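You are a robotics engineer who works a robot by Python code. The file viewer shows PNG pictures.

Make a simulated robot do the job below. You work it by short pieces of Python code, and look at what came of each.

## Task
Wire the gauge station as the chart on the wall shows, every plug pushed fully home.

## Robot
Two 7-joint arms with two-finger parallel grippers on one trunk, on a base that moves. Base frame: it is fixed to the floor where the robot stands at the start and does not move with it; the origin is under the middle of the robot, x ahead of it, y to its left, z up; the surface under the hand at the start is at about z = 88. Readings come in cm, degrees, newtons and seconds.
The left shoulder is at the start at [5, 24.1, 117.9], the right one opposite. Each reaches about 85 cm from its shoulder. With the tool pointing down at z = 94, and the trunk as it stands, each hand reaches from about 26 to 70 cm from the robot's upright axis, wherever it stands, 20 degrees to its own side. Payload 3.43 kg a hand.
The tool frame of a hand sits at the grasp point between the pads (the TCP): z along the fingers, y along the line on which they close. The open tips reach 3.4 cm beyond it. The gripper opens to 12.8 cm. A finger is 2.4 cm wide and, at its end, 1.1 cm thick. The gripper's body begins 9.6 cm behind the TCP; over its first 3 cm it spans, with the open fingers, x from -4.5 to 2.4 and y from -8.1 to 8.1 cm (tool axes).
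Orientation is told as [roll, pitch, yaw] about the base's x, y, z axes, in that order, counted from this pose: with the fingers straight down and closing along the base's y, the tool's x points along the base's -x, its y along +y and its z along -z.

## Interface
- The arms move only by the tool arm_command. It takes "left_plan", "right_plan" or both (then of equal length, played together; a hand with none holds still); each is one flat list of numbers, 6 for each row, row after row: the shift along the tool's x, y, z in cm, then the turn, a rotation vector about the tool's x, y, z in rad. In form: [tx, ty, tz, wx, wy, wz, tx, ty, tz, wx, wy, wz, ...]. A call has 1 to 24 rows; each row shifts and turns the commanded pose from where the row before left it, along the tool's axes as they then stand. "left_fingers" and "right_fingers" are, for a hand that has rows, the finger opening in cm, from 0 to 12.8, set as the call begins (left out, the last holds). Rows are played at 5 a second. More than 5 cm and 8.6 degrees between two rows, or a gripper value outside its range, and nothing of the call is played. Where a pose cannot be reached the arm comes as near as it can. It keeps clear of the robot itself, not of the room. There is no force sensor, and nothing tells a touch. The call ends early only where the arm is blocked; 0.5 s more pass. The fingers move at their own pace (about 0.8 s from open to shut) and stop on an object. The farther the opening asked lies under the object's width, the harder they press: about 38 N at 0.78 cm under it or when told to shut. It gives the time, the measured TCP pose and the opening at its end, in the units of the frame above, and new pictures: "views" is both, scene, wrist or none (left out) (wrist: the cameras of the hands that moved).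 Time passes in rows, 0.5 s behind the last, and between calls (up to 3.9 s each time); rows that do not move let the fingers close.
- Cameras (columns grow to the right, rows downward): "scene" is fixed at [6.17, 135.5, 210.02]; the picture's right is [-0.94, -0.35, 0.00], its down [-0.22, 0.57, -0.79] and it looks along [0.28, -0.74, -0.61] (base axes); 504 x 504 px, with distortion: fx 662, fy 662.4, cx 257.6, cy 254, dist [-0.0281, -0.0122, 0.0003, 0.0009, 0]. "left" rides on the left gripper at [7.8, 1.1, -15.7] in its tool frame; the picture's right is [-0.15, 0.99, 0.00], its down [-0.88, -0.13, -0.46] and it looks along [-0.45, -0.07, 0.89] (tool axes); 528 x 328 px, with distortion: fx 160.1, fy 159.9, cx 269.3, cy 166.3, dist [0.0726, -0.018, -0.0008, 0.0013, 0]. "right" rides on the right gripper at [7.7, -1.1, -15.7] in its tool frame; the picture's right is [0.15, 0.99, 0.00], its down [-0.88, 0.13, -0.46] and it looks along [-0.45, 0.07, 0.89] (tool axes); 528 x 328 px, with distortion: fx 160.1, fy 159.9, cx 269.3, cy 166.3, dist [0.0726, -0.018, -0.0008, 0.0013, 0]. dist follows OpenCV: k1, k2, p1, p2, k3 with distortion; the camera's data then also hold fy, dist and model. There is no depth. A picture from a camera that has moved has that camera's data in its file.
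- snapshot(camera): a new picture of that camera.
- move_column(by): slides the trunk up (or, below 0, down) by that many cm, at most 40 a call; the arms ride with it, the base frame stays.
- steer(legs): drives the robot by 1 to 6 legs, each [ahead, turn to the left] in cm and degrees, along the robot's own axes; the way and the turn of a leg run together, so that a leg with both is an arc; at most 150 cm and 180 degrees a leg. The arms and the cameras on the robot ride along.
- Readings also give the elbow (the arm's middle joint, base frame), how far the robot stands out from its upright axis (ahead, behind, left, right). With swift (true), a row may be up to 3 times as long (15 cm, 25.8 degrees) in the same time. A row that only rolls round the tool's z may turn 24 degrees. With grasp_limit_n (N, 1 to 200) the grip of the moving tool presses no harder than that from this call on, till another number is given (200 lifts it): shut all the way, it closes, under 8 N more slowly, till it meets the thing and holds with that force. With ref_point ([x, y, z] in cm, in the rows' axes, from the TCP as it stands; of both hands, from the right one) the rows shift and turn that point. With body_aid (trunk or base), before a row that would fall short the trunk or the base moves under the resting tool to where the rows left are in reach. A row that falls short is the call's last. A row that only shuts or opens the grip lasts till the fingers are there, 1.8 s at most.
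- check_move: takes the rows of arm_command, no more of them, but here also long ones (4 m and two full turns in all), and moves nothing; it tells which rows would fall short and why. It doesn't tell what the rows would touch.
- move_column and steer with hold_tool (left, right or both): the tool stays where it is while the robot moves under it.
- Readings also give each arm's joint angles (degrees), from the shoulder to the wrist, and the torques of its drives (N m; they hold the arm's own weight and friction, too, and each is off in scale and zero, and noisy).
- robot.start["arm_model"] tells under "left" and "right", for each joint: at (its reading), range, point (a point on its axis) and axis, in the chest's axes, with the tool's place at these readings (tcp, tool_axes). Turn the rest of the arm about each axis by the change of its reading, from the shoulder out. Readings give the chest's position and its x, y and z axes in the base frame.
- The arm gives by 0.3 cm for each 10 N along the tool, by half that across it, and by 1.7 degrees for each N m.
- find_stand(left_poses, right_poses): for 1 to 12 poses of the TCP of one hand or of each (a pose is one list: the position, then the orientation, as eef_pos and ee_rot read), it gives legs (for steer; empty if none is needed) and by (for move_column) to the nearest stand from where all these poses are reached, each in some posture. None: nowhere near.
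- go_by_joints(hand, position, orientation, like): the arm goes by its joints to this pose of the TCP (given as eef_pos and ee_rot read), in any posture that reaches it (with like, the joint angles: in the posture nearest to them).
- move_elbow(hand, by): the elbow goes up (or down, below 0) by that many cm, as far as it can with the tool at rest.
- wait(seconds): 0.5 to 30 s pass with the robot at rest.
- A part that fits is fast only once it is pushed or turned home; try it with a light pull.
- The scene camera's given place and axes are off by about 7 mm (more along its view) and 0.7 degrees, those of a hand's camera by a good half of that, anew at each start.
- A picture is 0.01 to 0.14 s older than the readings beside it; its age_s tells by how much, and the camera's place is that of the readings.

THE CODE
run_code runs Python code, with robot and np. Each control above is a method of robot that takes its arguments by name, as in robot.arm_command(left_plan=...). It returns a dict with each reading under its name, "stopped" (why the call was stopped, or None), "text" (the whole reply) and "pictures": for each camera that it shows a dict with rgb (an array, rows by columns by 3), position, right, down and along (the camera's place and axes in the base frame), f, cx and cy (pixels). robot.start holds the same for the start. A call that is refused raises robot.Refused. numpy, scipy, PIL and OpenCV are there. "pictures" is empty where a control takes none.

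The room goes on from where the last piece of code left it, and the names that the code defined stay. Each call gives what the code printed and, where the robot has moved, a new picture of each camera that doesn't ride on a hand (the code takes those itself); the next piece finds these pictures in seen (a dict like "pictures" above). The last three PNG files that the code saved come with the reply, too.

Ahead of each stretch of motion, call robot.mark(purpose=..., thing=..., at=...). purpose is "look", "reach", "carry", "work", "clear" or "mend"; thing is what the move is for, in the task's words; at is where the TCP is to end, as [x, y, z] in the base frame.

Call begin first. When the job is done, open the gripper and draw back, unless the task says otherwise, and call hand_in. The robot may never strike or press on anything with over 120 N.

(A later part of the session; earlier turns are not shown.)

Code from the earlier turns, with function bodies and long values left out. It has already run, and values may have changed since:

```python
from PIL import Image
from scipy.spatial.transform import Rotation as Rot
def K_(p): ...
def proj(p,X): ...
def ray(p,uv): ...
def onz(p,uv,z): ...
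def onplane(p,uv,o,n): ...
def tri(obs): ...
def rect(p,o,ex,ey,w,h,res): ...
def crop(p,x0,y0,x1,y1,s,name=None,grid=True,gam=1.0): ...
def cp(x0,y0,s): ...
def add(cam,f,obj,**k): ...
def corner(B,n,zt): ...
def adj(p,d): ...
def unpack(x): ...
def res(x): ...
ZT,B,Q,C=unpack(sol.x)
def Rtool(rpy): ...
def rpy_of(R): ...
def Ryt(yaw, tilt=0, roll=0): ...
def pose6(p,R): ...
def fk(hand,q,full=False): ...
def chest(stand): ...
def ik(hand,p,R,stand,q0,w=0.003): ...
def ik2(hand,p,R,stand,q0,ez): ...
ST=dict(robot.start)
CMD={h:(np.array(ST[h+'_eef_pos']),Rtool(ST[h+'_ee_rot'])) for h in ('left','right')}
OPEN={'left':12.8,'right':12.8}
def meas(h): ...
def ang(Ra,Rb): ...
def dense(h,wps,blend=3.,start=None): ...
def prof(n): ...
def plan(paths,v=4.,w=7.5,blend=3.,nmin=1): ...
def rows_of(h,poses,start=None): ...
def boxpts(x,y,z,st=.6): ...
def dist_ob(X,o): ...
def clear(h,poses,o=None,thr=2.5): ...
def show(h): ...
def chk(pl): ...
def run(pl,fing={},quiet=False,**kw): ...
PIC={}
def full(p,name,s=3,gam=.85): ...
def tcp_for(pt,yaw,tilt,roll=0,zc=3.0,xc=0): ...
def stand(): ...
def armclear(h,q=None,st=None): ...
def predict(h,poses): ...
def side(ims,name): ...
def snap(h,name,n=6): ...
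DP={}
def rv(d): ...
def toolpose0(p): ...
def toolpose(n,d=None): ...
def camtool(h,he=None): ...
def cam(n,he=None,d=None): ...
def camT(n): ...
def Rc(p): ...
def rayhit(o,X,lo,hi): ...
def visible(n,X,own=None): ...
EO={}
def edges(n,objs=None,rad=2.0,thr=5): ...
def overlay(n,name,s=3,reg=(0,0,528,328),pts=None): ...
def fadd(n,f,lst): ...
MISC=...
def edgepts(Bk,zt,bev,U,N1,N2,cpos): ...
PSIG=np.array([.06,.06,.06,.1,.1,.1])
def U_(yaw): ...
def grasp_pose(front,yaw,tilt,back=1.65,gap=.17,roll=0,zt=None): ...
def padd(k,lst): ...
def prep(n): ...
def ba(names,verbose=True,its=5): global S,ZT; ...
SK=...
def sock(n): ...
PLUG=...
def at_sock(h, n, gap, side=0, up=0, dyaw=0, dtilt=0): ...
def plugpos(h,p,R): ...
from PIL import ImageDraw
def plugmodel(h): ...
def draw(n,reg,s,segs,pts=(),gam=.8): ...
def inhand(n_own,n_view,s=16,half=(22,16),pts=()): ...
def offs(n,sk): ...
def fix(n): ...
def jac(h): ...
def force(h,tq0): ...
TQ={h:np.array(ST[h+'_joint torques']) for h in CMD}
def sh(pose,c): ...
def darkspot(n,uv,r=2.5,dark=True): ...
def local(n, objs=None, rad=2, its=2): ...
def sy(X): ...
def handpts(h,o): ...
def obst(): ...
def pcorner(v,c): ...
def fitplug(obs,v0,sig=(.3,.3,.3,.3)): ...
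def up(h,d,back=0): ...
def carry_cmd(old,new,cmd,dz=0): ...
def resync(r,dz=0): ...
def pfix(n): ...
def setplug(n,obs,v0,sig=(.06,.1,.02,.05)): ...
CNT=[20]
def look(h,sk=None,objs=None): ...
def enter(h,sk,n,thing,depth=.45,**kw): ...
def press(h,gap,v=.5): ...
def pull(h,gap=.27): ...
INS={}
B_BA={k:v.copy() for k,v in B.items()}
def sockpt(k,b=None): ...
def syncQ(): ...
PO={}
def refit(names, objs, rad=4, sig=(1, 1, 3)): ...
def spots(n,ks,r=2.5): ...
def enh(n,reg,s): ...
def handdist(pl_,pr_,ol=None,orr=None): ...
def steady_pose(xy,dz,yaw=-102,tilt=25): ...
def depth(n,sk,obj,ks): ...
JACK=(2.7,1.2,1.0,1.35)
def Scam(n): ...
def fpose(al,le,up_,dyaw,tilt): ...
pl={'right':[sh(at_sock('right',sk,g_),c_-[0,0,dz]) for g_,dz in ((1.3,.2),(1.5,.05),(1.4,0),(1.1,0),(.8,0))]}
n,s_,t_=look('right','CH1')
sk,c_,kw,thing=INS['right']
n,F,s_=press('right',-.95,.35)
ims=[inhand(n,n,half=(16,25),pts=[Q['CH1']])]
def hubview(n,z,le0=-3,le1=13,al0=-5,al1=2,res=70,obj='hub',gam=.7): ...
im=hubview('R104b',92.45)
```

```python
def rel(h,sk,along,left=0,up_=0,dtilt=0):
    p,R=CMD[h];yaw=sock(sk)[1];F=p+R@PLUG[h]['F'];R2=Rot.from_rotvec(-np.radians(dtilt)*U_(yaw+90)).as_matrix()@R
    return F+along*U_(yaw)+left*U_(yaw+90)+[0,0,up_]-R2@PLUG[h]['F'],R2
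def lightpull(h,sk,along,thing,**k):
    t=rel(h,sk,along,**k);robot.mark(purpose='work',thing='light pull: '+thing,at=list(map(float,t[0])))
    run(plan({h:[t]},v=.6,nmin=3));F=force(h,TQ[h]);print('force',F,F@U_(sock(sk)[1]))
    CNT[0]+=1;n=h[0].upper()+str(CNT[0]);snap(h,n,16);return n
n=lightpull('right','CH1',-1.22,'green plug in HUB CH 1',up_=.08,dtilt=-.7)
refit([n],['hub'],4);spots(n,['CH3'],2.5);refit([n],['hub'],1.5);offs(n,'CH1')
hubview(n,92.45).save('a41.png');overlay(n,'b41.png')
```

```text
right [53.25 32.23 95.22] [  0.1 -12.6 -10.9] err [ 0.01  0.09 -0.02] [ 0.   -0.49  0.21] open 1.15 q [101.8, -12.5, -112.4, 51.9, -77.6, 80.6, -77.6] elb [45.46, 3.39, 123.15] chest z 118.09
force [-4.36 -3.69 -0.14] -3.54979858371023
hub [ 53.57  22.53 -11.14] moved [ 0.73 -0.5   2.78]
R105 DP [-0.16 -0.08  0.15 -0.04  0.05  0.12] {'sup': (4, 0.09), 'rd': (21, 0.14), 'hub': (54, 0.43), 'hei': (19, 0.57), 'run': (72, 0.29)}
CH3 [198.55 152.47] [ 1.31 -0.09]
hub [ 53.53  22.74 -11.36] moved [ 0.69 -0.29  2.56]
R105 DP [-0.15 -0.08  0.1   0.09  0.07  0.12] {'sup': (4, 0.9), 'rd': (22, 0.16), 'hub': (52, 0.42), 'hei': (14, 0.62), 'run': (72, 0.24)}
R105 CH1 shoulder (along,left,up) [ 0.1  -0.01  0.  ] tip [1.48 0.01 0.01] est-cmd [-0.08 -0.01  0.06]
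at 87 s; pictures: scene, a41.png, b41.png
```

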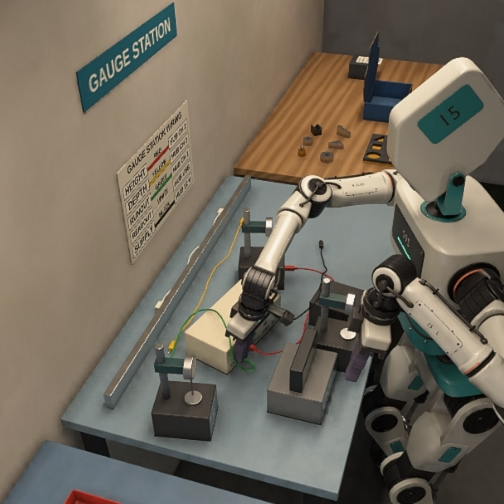

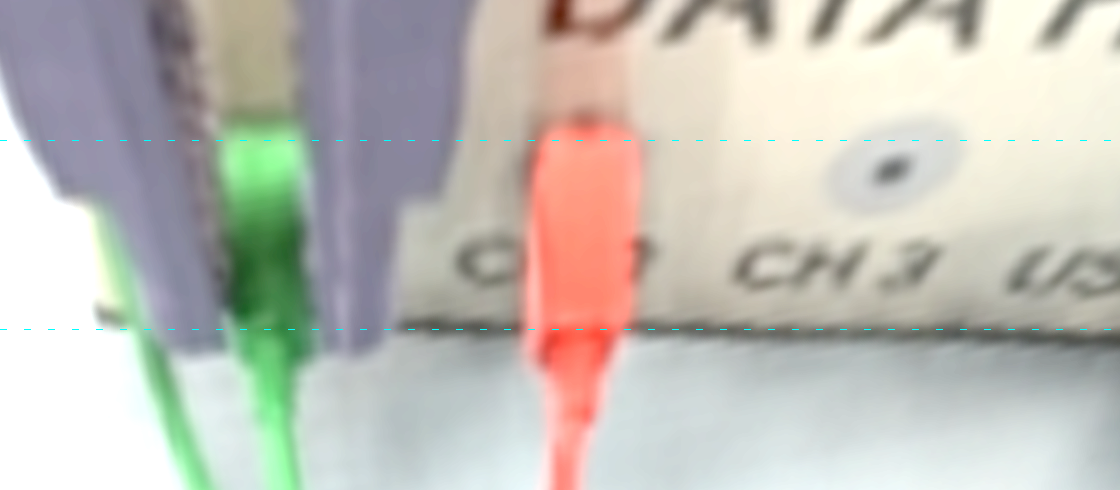

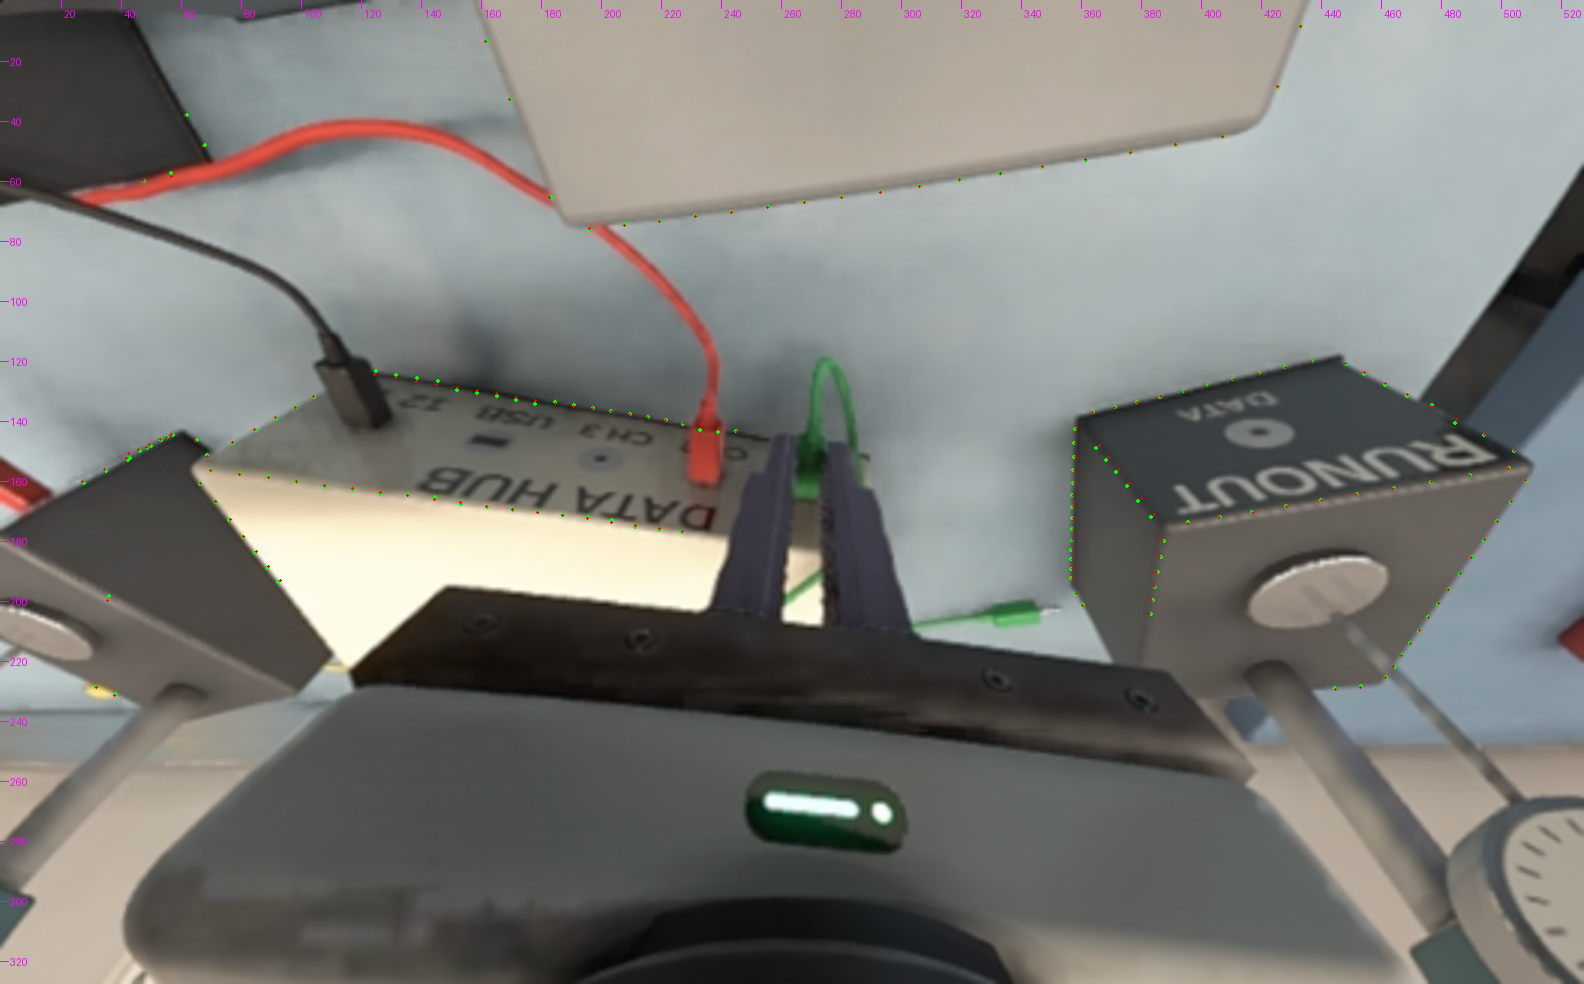

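```python
def gn(f,x,nrob,c_,its=6):
    for it in range(its):
        r=f(x);J=np.stack([(f(x+np.eye(len(x))[i]*1e-4)-r)/1e-4 for i in range(len(x))],1)
        w=np.ones(len(r));w[:nrob]=1/(1+(r[:nrob]/c_)**2);x=x-np.linalg.solve(J.T@(J*w[:,None]),J.T@(w*r))
    return x
def refit(names,objs,rad=4,sig=(1,1,3),use=None,verbose=True):
    b0={o:B[o][:3].copy() for o in objs}
    for n in names: DP.setdefault(n,np.zeros(6))
    for r_ in (rad,min(rad,2.5),1.5,1.5):
        PR={}
        for n in names: edges(n,use,r_);PR[n]=prep(n)
        nrob=sum(len(v[3]) for n in names for v in PR[n].values())
        def f(x):
            Bx=dict(B)
            for i,o in enumerate(objs): Bx[o]=np.concatenate([x[3*i:3*i+3],B[o][3:]])
            r=[];pr=[(x[3*i:3*i+3]-b0[o])/sig for i,o in enumerate(objs)]
            for j,n in enumerate(names):
                d=x[3*len(objs)+6*j:][:6];q=cam(n,None,d);pr.append(d/PSIG)
                r+=[((proj(q,edgepts(Bx[o],ZT,MISC['bev'][0],U,N1,N2,q['position']))-uv)*nr).sum(1)/sg for o,(U,N1,N2,uv,nr,sg) in PR[n].items()]
                pr+=[(proj(q,sockpt(k,Bx[SK[k]]))[0]-uv)/.15 for k,uv in PO.get(n,{}).items()]
            return np.concatenate(r+pr)
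        x=gn(f,np.concatenate([B[o][:3] for o in objs]+[DP[n] for n in names]),nrob,2.5 if r_>2 else 1.2)
        for i,o in enumerate(objs): B[o][:3]=x[3*i:3*i+3]
        for j,n in enumerate(names): DP[n]=x[3*len(objs)+6*j:][:6]
        syncQ()
    if verbose:
        for o in objs: print(o,B[o][:3],'moved',B[o][:3]-B_BA[o][:3])
        for n in names:
            q=cam(n);print(n,'DP',DP[n],{o:(len(uv),round(float(np.median(np.abs(((proj(q,edgepts(B[o],ZT,MISC['bev'][0],U,N1,N2,q['position']))-uv)*nr).sum(1)))),2)) for o,(U,N1,N2,uv,nr,sg) in PR[n].items()})
def local(n,objs=None,rad=2): refit([n],[],rad,use=objs)
PO.pop('R105');refit(['R105'],['hub'],4);spots('R105',['CH3']);refit(['R105'],['hub'],2);offs('R105','CH1')
q=cam('R105')
for o,e,t,u,nr in EO['R105']:
    if o=='hub' and e in (('FLT','FRT'),('FLb','FRb')):
        A,Bb=corner(B[o],e[0],ZT),corner(B[o],e[1],ZT);print(e[0][2],round(t,2),round(float((proj(q,A+t*(Bb-A))[0]-u)@nr),1),end='; ')
print()
A_=[7.2,-.2,-33,122.5]
TG={'gL':grasp_pose([70.2,46.3],94,15),'run':(np.array([48,48.3,95.2]),Ryt(15,15)),'wL':(np.array([84,17.5,91.5]),Ryt(94,-3,4)),'usb':(np.array([49.5,18.8,95]),Ryt(-11,-3)),'yL':grasp_pose([73.4,32],94,12)}
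q=np.array([110,60,-100,90,100,-85,60.])
for k,(p_,R_) in TG.items():
    q,e,el=ik('left',p_,R_,A_,q);print(k,np.round(q),round(e,2),np.round(el),armclear('left',q,A_),R_[:,2])
```

```text
hub [ 53.57  22.52 -11.14] moved [ 0.73 -0.51  2.78]
R105 DP [-0.15 -0.08  0.15 -0.04  0.04  0.13] {'sup': (4, 0.09), 'rd': (20, 0.15), 'hub': (54, 0.41), 'hei': (19, 0.58), 'run': (70, 0.24)}
CH3 [198.55 152.47] [ 1.31 -0.1 ]
hub [ 53.53  22.75 -11.33] moved [ 0.69 -0.28  2.59]
R105 DP [-0.15 -0.08  0.1   0.09  0.07  0.12] {'sup': (4, 0.93), 'rd': (22, 0.17), 'hub': (51, 0.4), 'hei': (14, 0.64), 'run': (72, 0.24)}
R105 CH1 shoulder (along,left,up) [ 0.11 -0.02  0.  ] tip [ 1.49 -0.    0.01] est-cmd [-0.08 -0.01  0.06]
T 0.32 0.4; T 0.35 0.7; T 0.39 0.5; T 0.43 -0.6; T 0.46 -0.6; T 0.5 -0.3; T 0.54 -0.3; T 0.57 0.3; T 0.61 0.3; T 0.65 0.4; T 0.68 -0.9; T 0.72 -0.2; T 0.75 0.5; T 0.79 0.5; T 0.83 0.6; T 0.86 0.1; T 0.9 -0.6; T 0.94 -0.1; T 0.97 -0.3; b 0.28 0.4; b 0.32 1.4; b 0.35 1.6; b 0.39 0.3; b 0.43 0.1; b 0.46 -0.2; b 0.5 -0.2; b 0.54 -0.2; b 0.61 -0.3; b 0.65 -0.4; b 0.68 1.2; b 0.72 1.0; b 0.75 0.9; b 0.79 0.8; b 0.83 0.8; b 0.86 -1.2; b 0.9 -1.1; b 0.94 -1.1; b 0.97 -1.1; 
gL [  97.   92. -112.   74.   80.  -81.  111.] 0.0 [ 42.  43. 122.] {} [-0.02  0.26 -0.97]
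run [ 55. 145. -99. 119.  98. -37.  19.] 0.02 [ 18.  44. 136.] {} [ 0.25  0.07 -0.97]
wL [ 82.  38. -96.   9. 103. -86.  97.] 0.3 [ 55.  18. 119.] {('upper', 'deppost'): 3.9, ('fore', 'wall'): 1.3} [-0.07 -0.06 -1.  ]
usb [ 83. 101. -93. 136.  86. -84.  57.] 0.0 [ 38.  45. 123.] {} [-0.05  0.01 -1.  ]
yL [ 81.  78. -93.  76.  81. -85. 126.] 0.0 [ 48.  38. 121.] {} [-0.01  0.21 -0.98]
at 87 s; pictures: none, as the robot has not moved
```

```python
robot.mark(purpose='clear',thing='green plug at the hub',at=list(map(float,CMD['right'][0]+[0,0,4.5])))
run({'right':[rel('right','CH1',.2)]*3},{'right':2.3})
z0=stand()[3];r=robot.move_column(by=4.5);resync(r,4.5)
n='R106';snap('right',n,12);refit([n],['hub'],3);spots(n,['CH3']);refit([n],['hub'],2)
hubview(n,92.45).save('a42.png');full(PIC[n],'b42.png')
lh=([53,42,119],Ryt(60,15));rp=([44,-8,122],Ryt(-30,12))
pl=plan({'right':[up('right',8),([51,15,120],Ryt(-20,10)),rp],'left':[([27,48,119.5],Ryt(20,12)),([38,47,119.5],Ryt(35,13)),lh]})
OPEN['left']=2.6;chk(pl);print([handdist(a_,b_) for a_,b_ in zip(pl['left'],pl['right'])])
for h in pl: predict(h,pl[h])
```

```text
right [53.19 32.03 95.14] [  0.1 -12.1 -10.9] err [-0.25 -0.08 -0.1 ] [ 0.1  -0.    0.21] open 2.29 q [101.7, -12.4, -112.4, 51.8, -77.4, 80.7, -77.9] elb [46.01, 3.49, 123.68] chest z 118.09
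stand [  8.31   0.03  29.67 122.54] [8.24, -0.1, 29.7] None
left [ 22.88  46.21 119.24] [ -0.1 -12.2  15.2] err [ 0.03 -0.14 -0.22] [0. 0. 0.] open 0.0 q [126.5, 75.9, -88.5, 119.9, 110.8, -106.4, 33.5] elb [-7.36, 52.87, 128.23] chest z 122.54
right [53.19 32.09 99.67] [  0.  -12.1 -10.9] err [-0.3  -0.1  -0.07] [-0.    0.02  0.18] open 2.29 q [102.2, -12.6, -113.1, 51.6, -76.4, 80.5, -78.2] elb [45.89, 3.32, 127.99] chest z 122.54
hub [ 53.65  22.51 -11.77] moved [ 0.82 -0.51  2.15]
R106 DP [-0.13 -0.13  0.04 -0.02  0.07  0.2 ] {'sup': (12, 0.7), 'dep': (9, 0.58), 'rd': (22, 0.1), 'hub': (59, 0.34), 'hei': (36, 0.26), 'run': (65, 0.3)}
CH3 [211.02 137.45] [ 0.46 -0.52]
hub [ 53.59  22.6  -11.54] moved [ 0.75 -0.43  2.38]
R106 DP [-0.14 -0.13  0.03 -0.    0.04  0.19] {'sup': (12, 0.55), 'dep': (9, 0.47), 'rd': (22, 0.11), 'hub': (54, 0.4), 'hei': (37, 0.25), 'run': (65, 0.28)}
rows 15
every row is in reach
right {('finger', 'hub'): (2.45, 0)}
left {}
[15.9, 15.0, 12.4, 11.7, 12.4, 13.4, 14.8, 17.0, 18.7, 19.7, 21.6, 23.2, 25.1, 27.1, 28.2]
pred right [147.  55. -99. 129. -50. 108. -47.] 0.0 [ 46. -34. 139.] {}
pred left [116.  16. -98.  61.  98. -97.  74.] 0.0 [ 21.  43. 135.] {}
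at 89 s; pictures: scene, a42.png, b42.png
```

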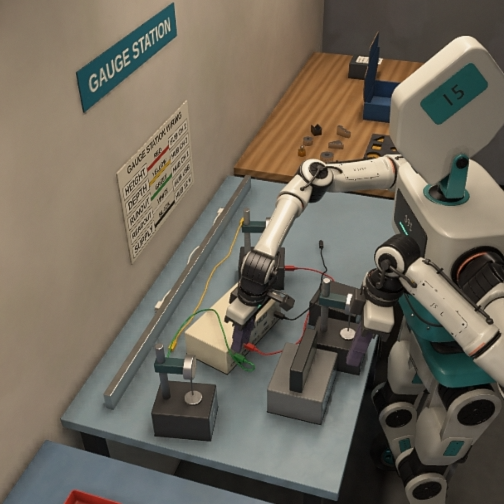

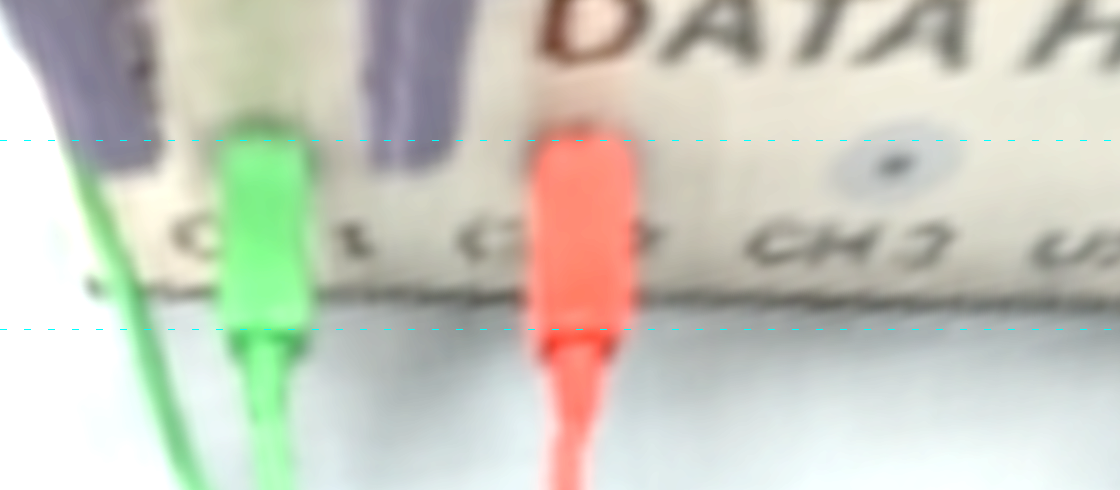

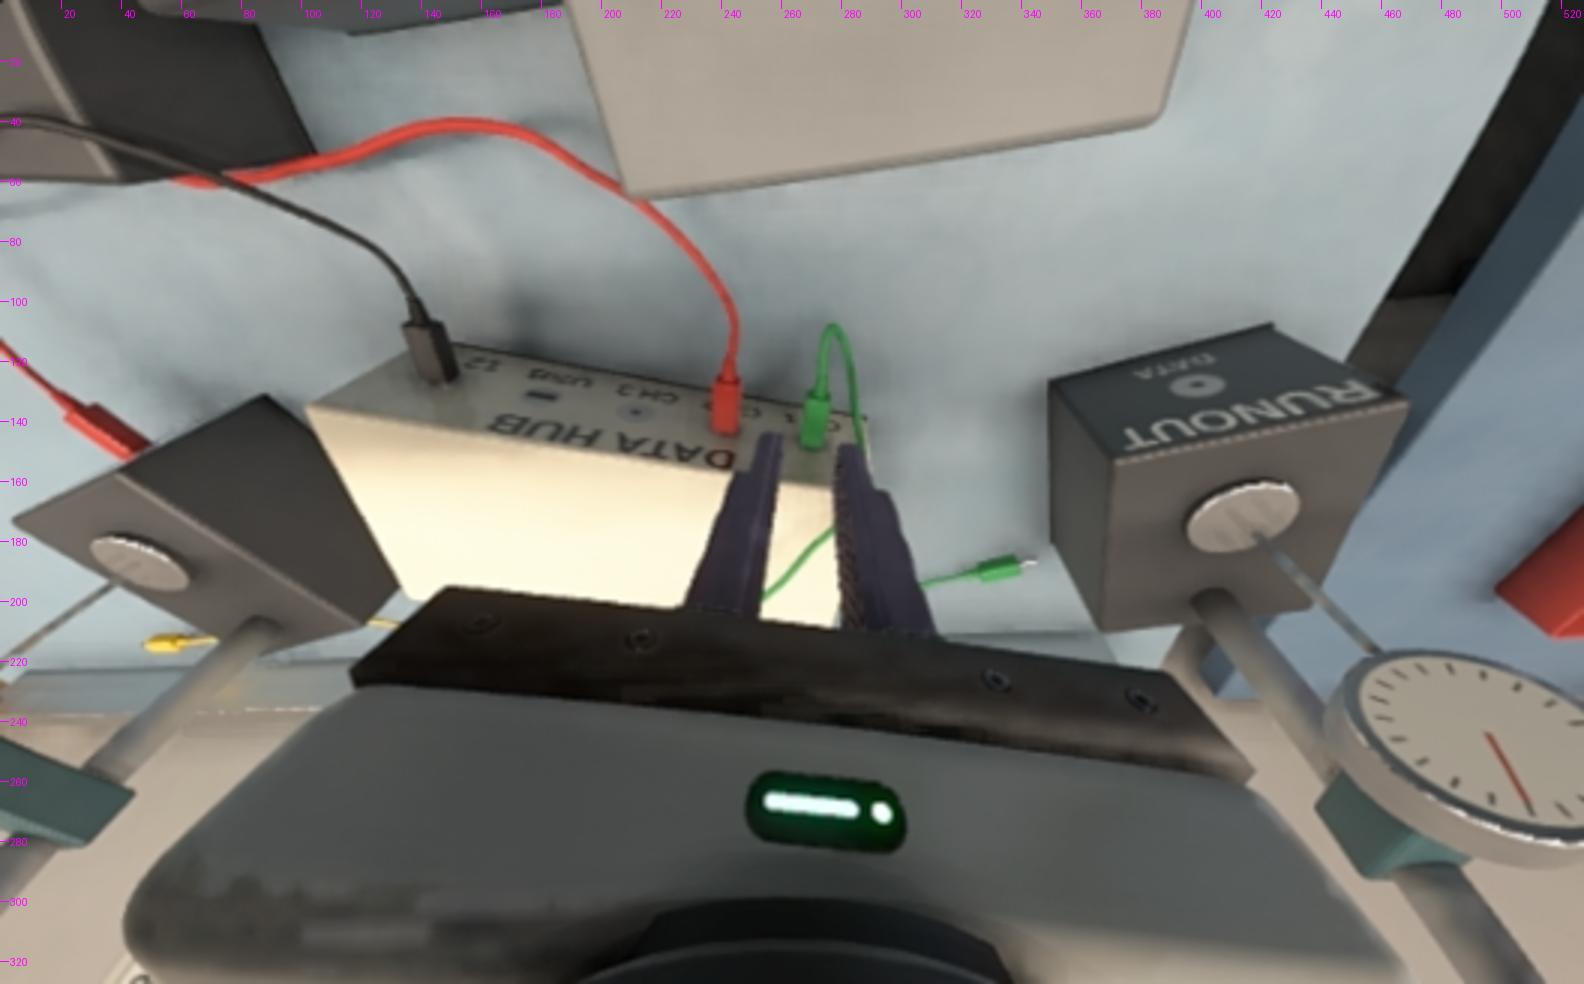

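```python
PSIG=np.array([.14,.14,.06,.1,.1,.25])
rp=([52,-6,118],Ryt(-35,12))
pl=plan({'right':[up('right',8),([52,15,117],Ryt(-20,10)),rp],'left':[([27,48,119.5],Ryt(20,12)),([38,47,119.5],Ryt(35,13)),lh]})
chk(pl);print(min(handdist(a_,b_) for a_,b_ in zip(pl['left'],pl['right'])))
robot.mark(purpose='reach',thing='other plug of the green lead',at=[70,44,98])
run(pl,{'left':2.6})
def turn(legs,hold=None):
    keep={h:CMD[h] for h in CMD};r=robot.steer(legs=legs,**({'hold_tool':hold} if hold else {}));old=stand();ST.update(r);new=stand()
    print('stand',np.array(new),r['stopped'])
    for h in CMD:
        CMD[h]=meas(h) if r['stopped'] else (keep[h] if hold in (h,'both') else carry_cmd(old,new,keep[h]));show(h)
    return r
r=turn([[-1.2,-42]],'left')
full(snap('left','L107'),'a43.png')
```

```text
rows 14
every row is in reach
right {('finger', 'hub'): (2.42, 0)}
left {}
11.8
right [ 51.93  -6.06 117.9 ] [  0.2 -11.9 -35. ] err [-0.07 -0.06 -0.1 ] [ 0.22 -0.03  0.04] open 2.29 q [139.3, 55.1, -108.3, 121.7, -64.5, 102.8, -53.1] elb [48.02, -33.05, 137.0] chest z 122.71
left [ 53.03  41.69 118.87] [ -0.1 -14.9  60. ] err [ 0.03 -0.31 -0.13] [-0.13 -0.03 -0.03] open 2.6 q [115.2, 16.3, -97.7, 62.0, 97.0, -97.0, 74.2] elb [21.41, 42.92, 135.54] chest z 122.71
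stand [  7.12  -0.21 -13.07 122.67] None
left [ 53.5   41.16 118.95] [ -0.3 -15.1  59. ] err [ 0.5  -0.84 -0.05] [-0.06 -0.3  -1.08] open 2.6 q [161.0, 79.9, -131.8, 104.8, 91.5, -115.3, 89.5] elb [27.86, 50.68, 128.48] chest z 122.67
right [ 34.96 -34.27 117.98] [ -0.2 -11.9 -77.7] err [-0.12 -0.02 -0.02] [0.06 0.21 0.01] open 2.29 q [138.6, 55.0, -107.7, 121.3, -64.6, 103.4, -53.1] elb [13.91, -51.36, 136.68] chest z 122.67
at 99 s; pictures: scene, a43.png
```

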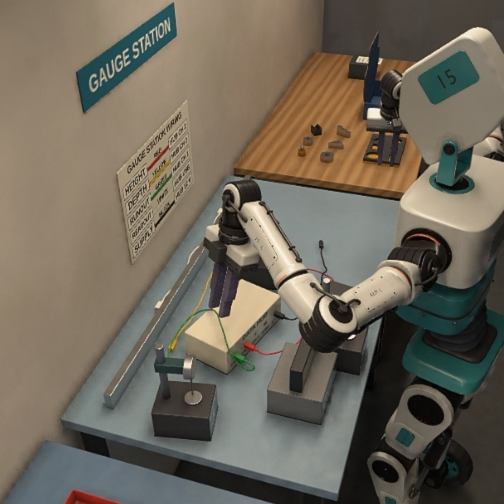

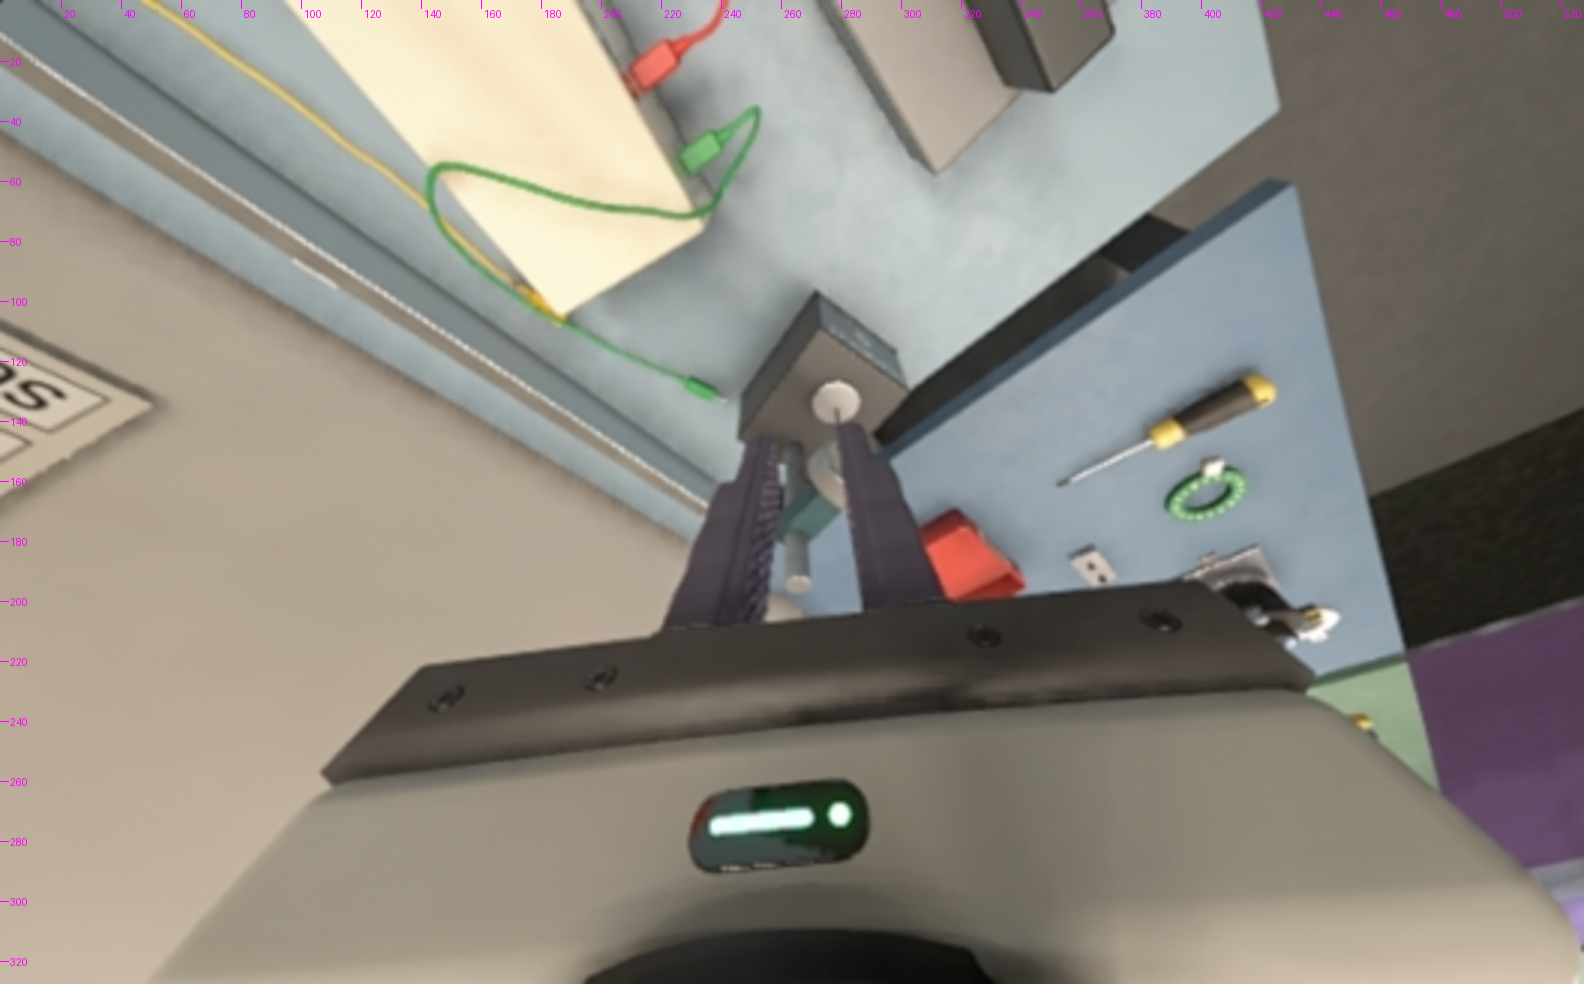

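```python
import inspect
CMD['left']=meas('left');show('left');show('right')
snap('left','L108',12);local('L108');full(PIC['L108'],'a108.png')
snap('scene','S108',8);full(PIC['S108'],'s108.png',3)
print(proj(cam('L108'),np.array([[70.2,46.3,88.5],[73.5,30.7,88.5]])))
```

```text
left [ 53.5   41.16 118.95] [ -0.3 -15.1  59. ] err [0. 0. 0.] [0. 0. 0.] open 2.6 q [161.0, 79.9, -131.8, 104.8, 91.5, -115.3, 89.5] elb [27.86, 50.68, 128.48] chest z 122.67
right [ 34.96 -34.27 117.98] [ -0.2 -11.9 -77.7] err [-0.12 -0.02 -0.02] [0.06 0.21 0.01] open 2.29 q [138.6, 55.0, -107.7, 121.3, -64.6, 103.4, -53.1] elb [13.91, -51.36, 136.68] chest z 122.67
L108 DP [ 0.05 -0.14 -0.02 -0.03  0.06 -0.26] {'rd': (34, 0.72), 'hub': (55, 0.42), 'run': (69, 0.48), 'disp': (6, 0.31)}
[[234.46 134.89]
 [180.19 101.31]]
at 99 s; pictures: a108.png, s108.png
```

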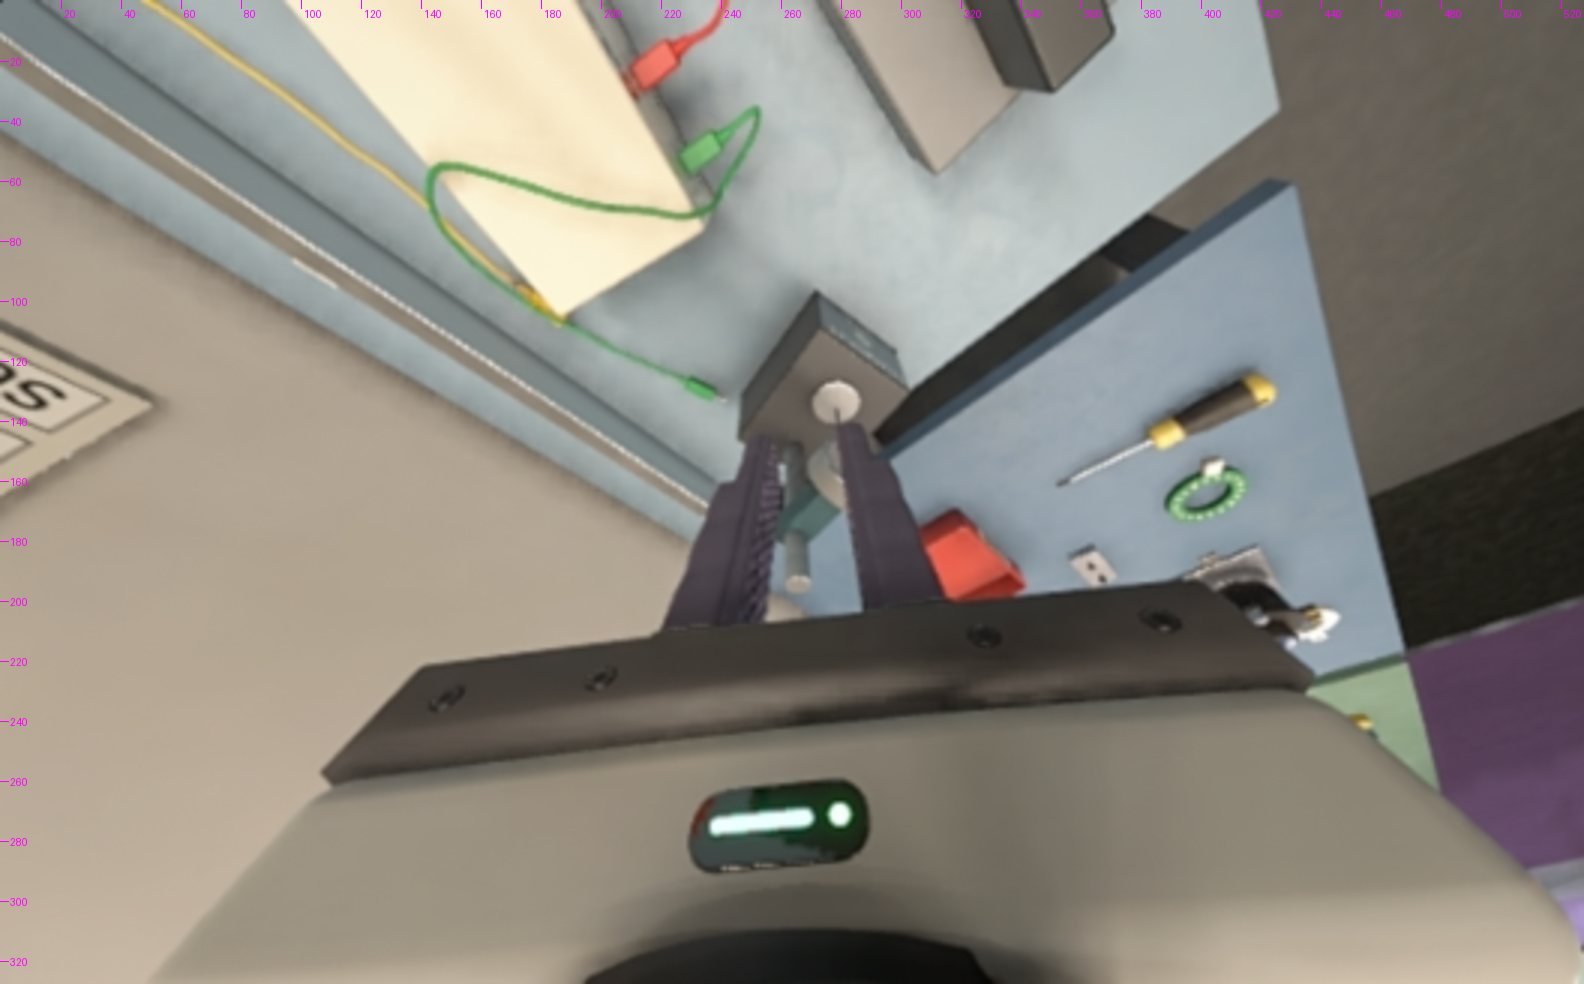

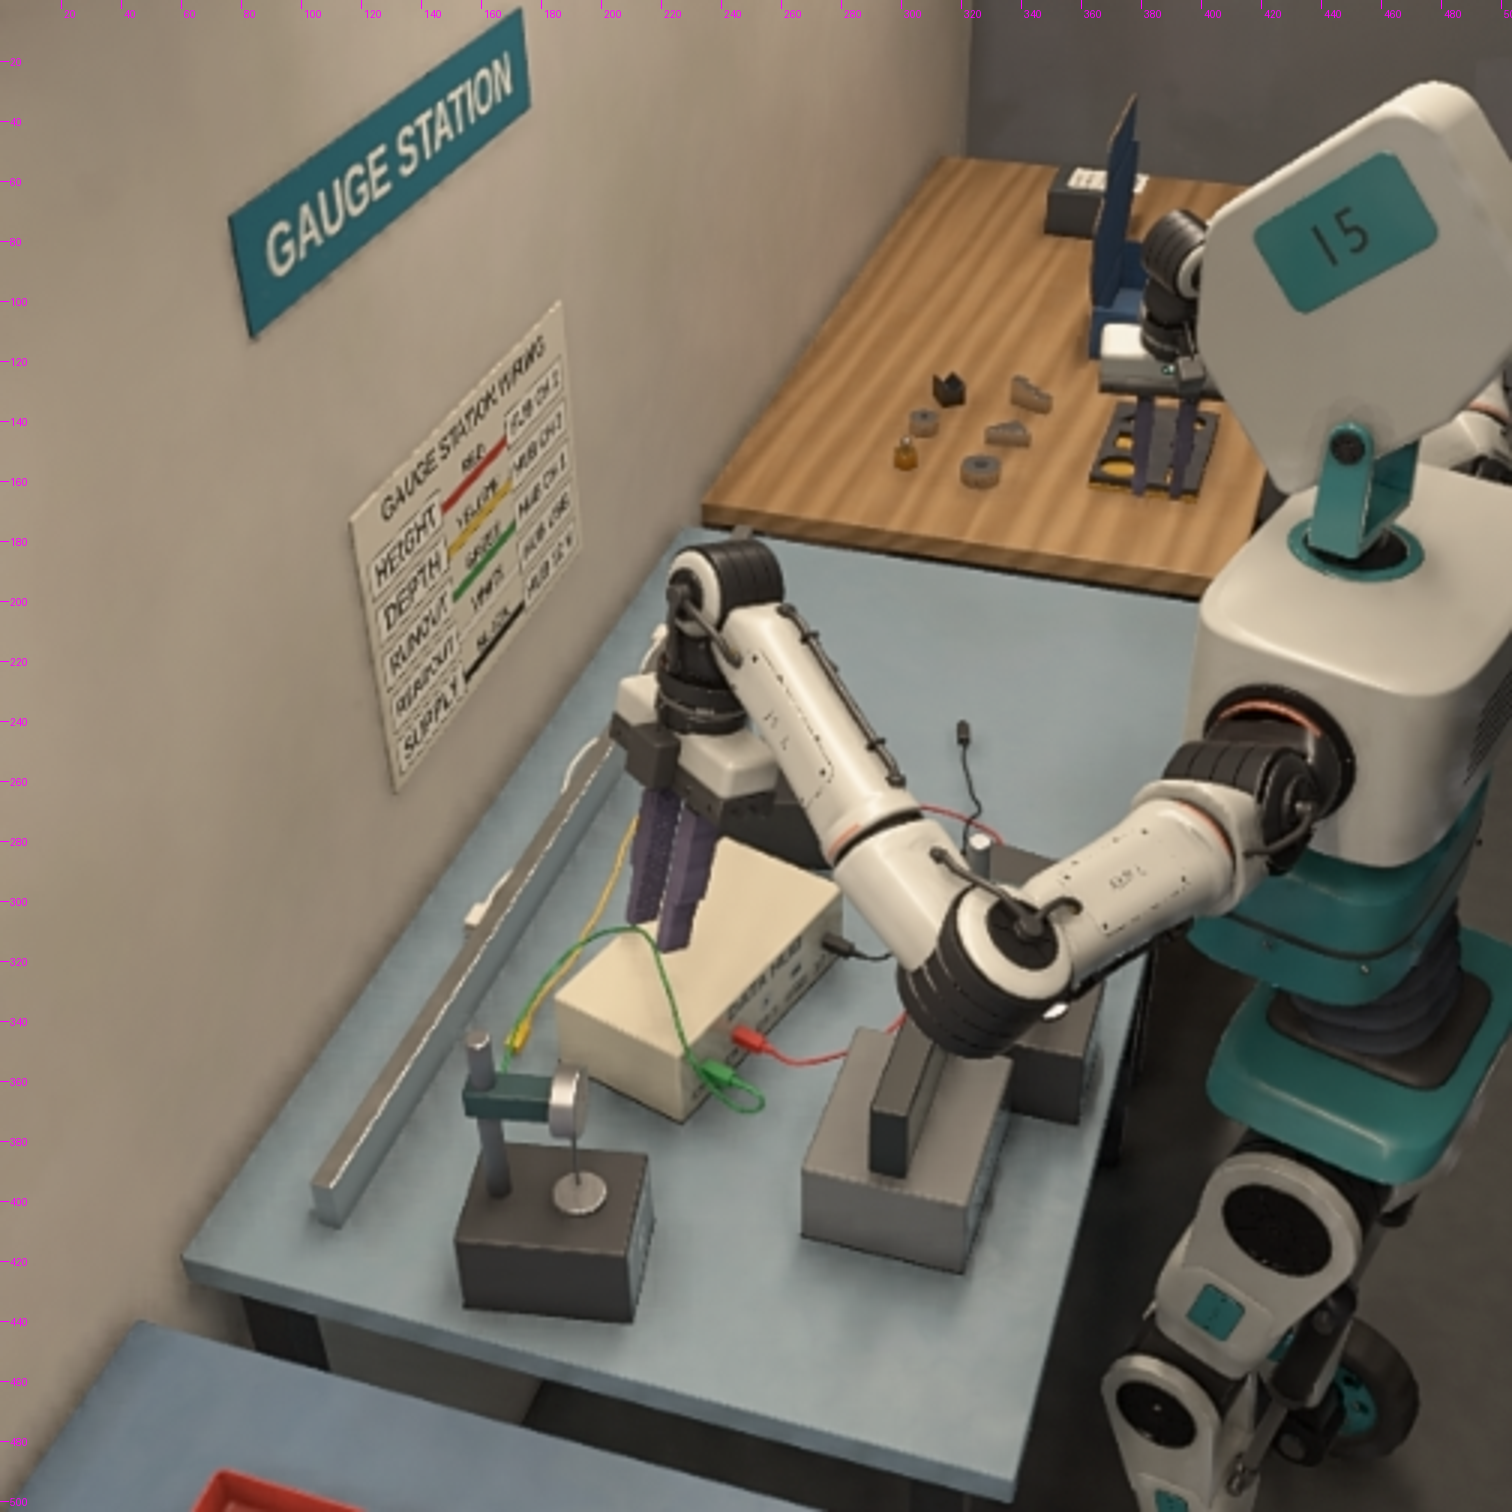

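```python
crop(PIC['L108'],215,112,255,142,30,'b108.png')
```

```text
at 99 s; pictures: b108.png
```

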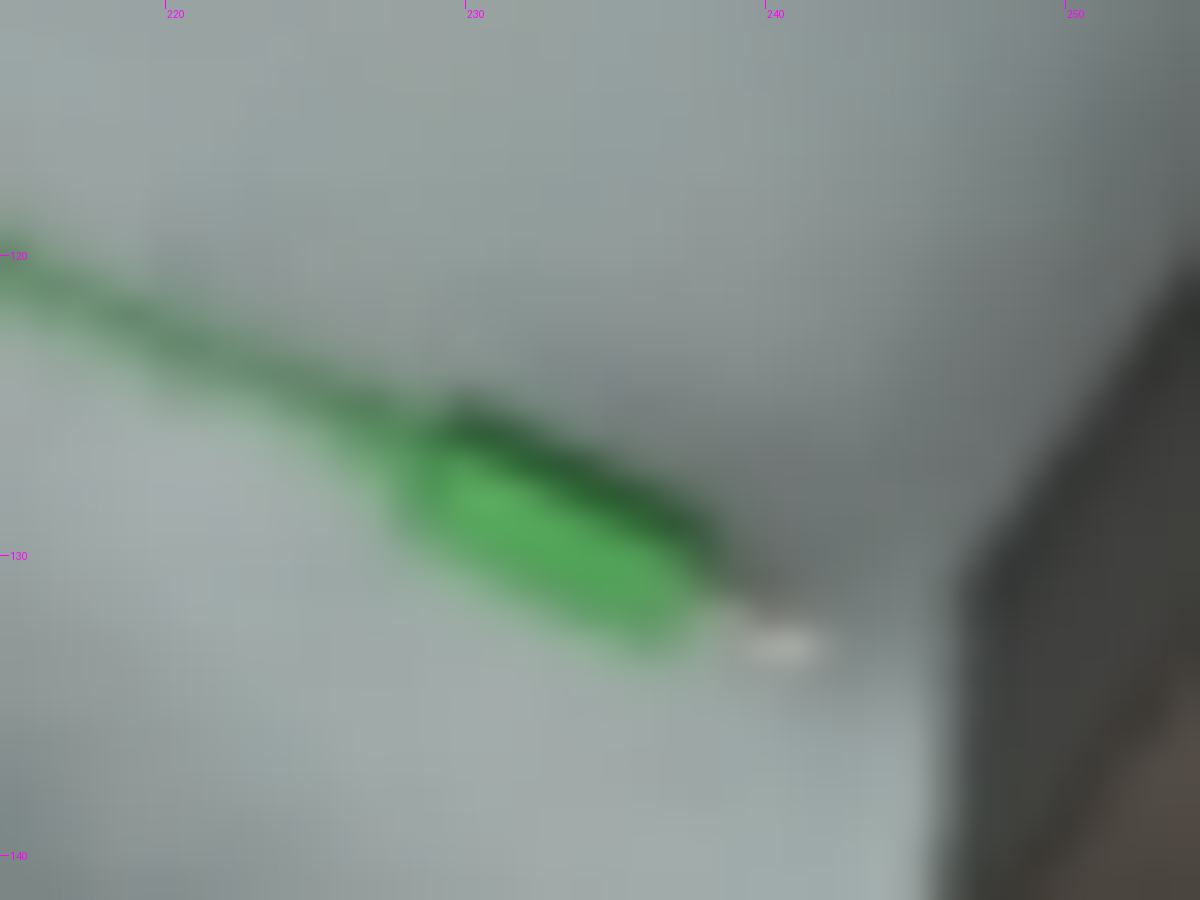

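```python
c=cp(215,112,30)
v=fitplug([('L108','FLT',c(700,575)),('L108','BLT',c(450,435)),('L108','FRT',c(655,665)),('L108','BRT',c(400,520)),('L108','tip',c(830,660)),('L108','FLb',c(720,530)),('L108','BLb',c(460,385))],[70.2,46.3,94,*JACK],(.05,.05,.02,.05))
gL=v
g=grasp_pose(v[:2],v[2],15,1.75,.17)
print(g[0])
pre=(g[0]+[0,0,5],g[1])
pl=plan({'left':[(np.array([67,41.5,116.]),Ryt(84,15)),(g[0]+[0,0,14],g[1]),pre]},v=4.2,w=8)
chk(pl);predict('left',pl['left']+[g]);print(clear('left',[g],2.4))
for gap in (3,0):
    PLUG['left']=dict(F=np.array([-1.55,0,3.75]),tilt=15,roll=0,pin=1.35)
    a=at_sock('left','runs',gap);print(a[0],clear('left',[a],1.2));predict('left',[g,(np.array([55,40,118.]),Ryt(50,15)),a])
```

```text
plug [ 68.58  46.01 107.25   2.73   1.19   1.     1.38] res 0.65
[69.36 43.5  91.71]
rows 10
every row is in reach
left {}
pred left [ 101.   49. -134.   52.  105.  -74.  119.] 0.0 [ 43.  39. 125.] {}
{('finger', 'table'): (0.17, 0)}
[47.75 48.23 95.17] {}
pred left [ 128.  122. -120.  118.   67.  -88.   27.] 0.0 [ 13.  51. 113.] {}
[50.65 49.   95.17] {('finger', 'run'): (0.44, 0)}
pred left [ 130.  117. -124.  112.   68.  -86.   27.] 0.0 [ 15.  52. 114.] {}
at 99 s; pictures: scene
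```

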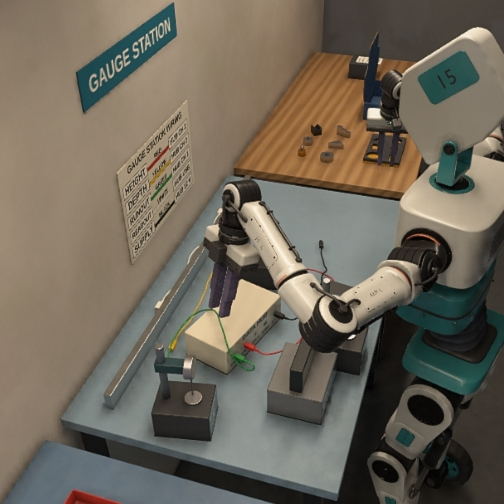

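```python
robot.mark(purpose='reach',thing='green lead, plug for RUNOUT',at=list(map(float,g[0])))
pre=(g[0]+[0,0,3],g[1])
pl=plan({'left':[(np.array([66.5,41.5,115.]),Ryt(90,15)),(g[0]+[0,0,12],g[1]),pre]},v=4.2,w=8)
chk(pl)
run(pl,{'left':2.4})
n,=look('left');print(n);full(PIC[n],'a_'+n+'.png')
u=proj(cam(n),pcorner(gL,'FLT'))[0].astype(int);print(u)
crop(PIC[n],u[0]-30,u[1]-28,u[0]+20,u[1]+17,22,'b_'+n+'.png')
```

```text
rows 11
every row is in reach
left {}
left [69.27 43.43 94.78] [  0.1 -15.  107. ] err [-0.09 -0.07  0.07] [-0.03  0.09 -0.23] open 2.37 q [99.7, 53.1, -121.8, 54.4, 95.8, -81.6, 119.9] elb [42.46, 40.98, 125.34] chest z 122.71
L106 DP [-0.1  -0.16  0.01  0.01  0.02 -0.29] {'rd': (22, 0.44), 'hub': (37, 0.63), 'run': (15, 0.37)}
L106
[272 150]
at 102 s; pictures: scene, a_L106.png, b_L106.png
```

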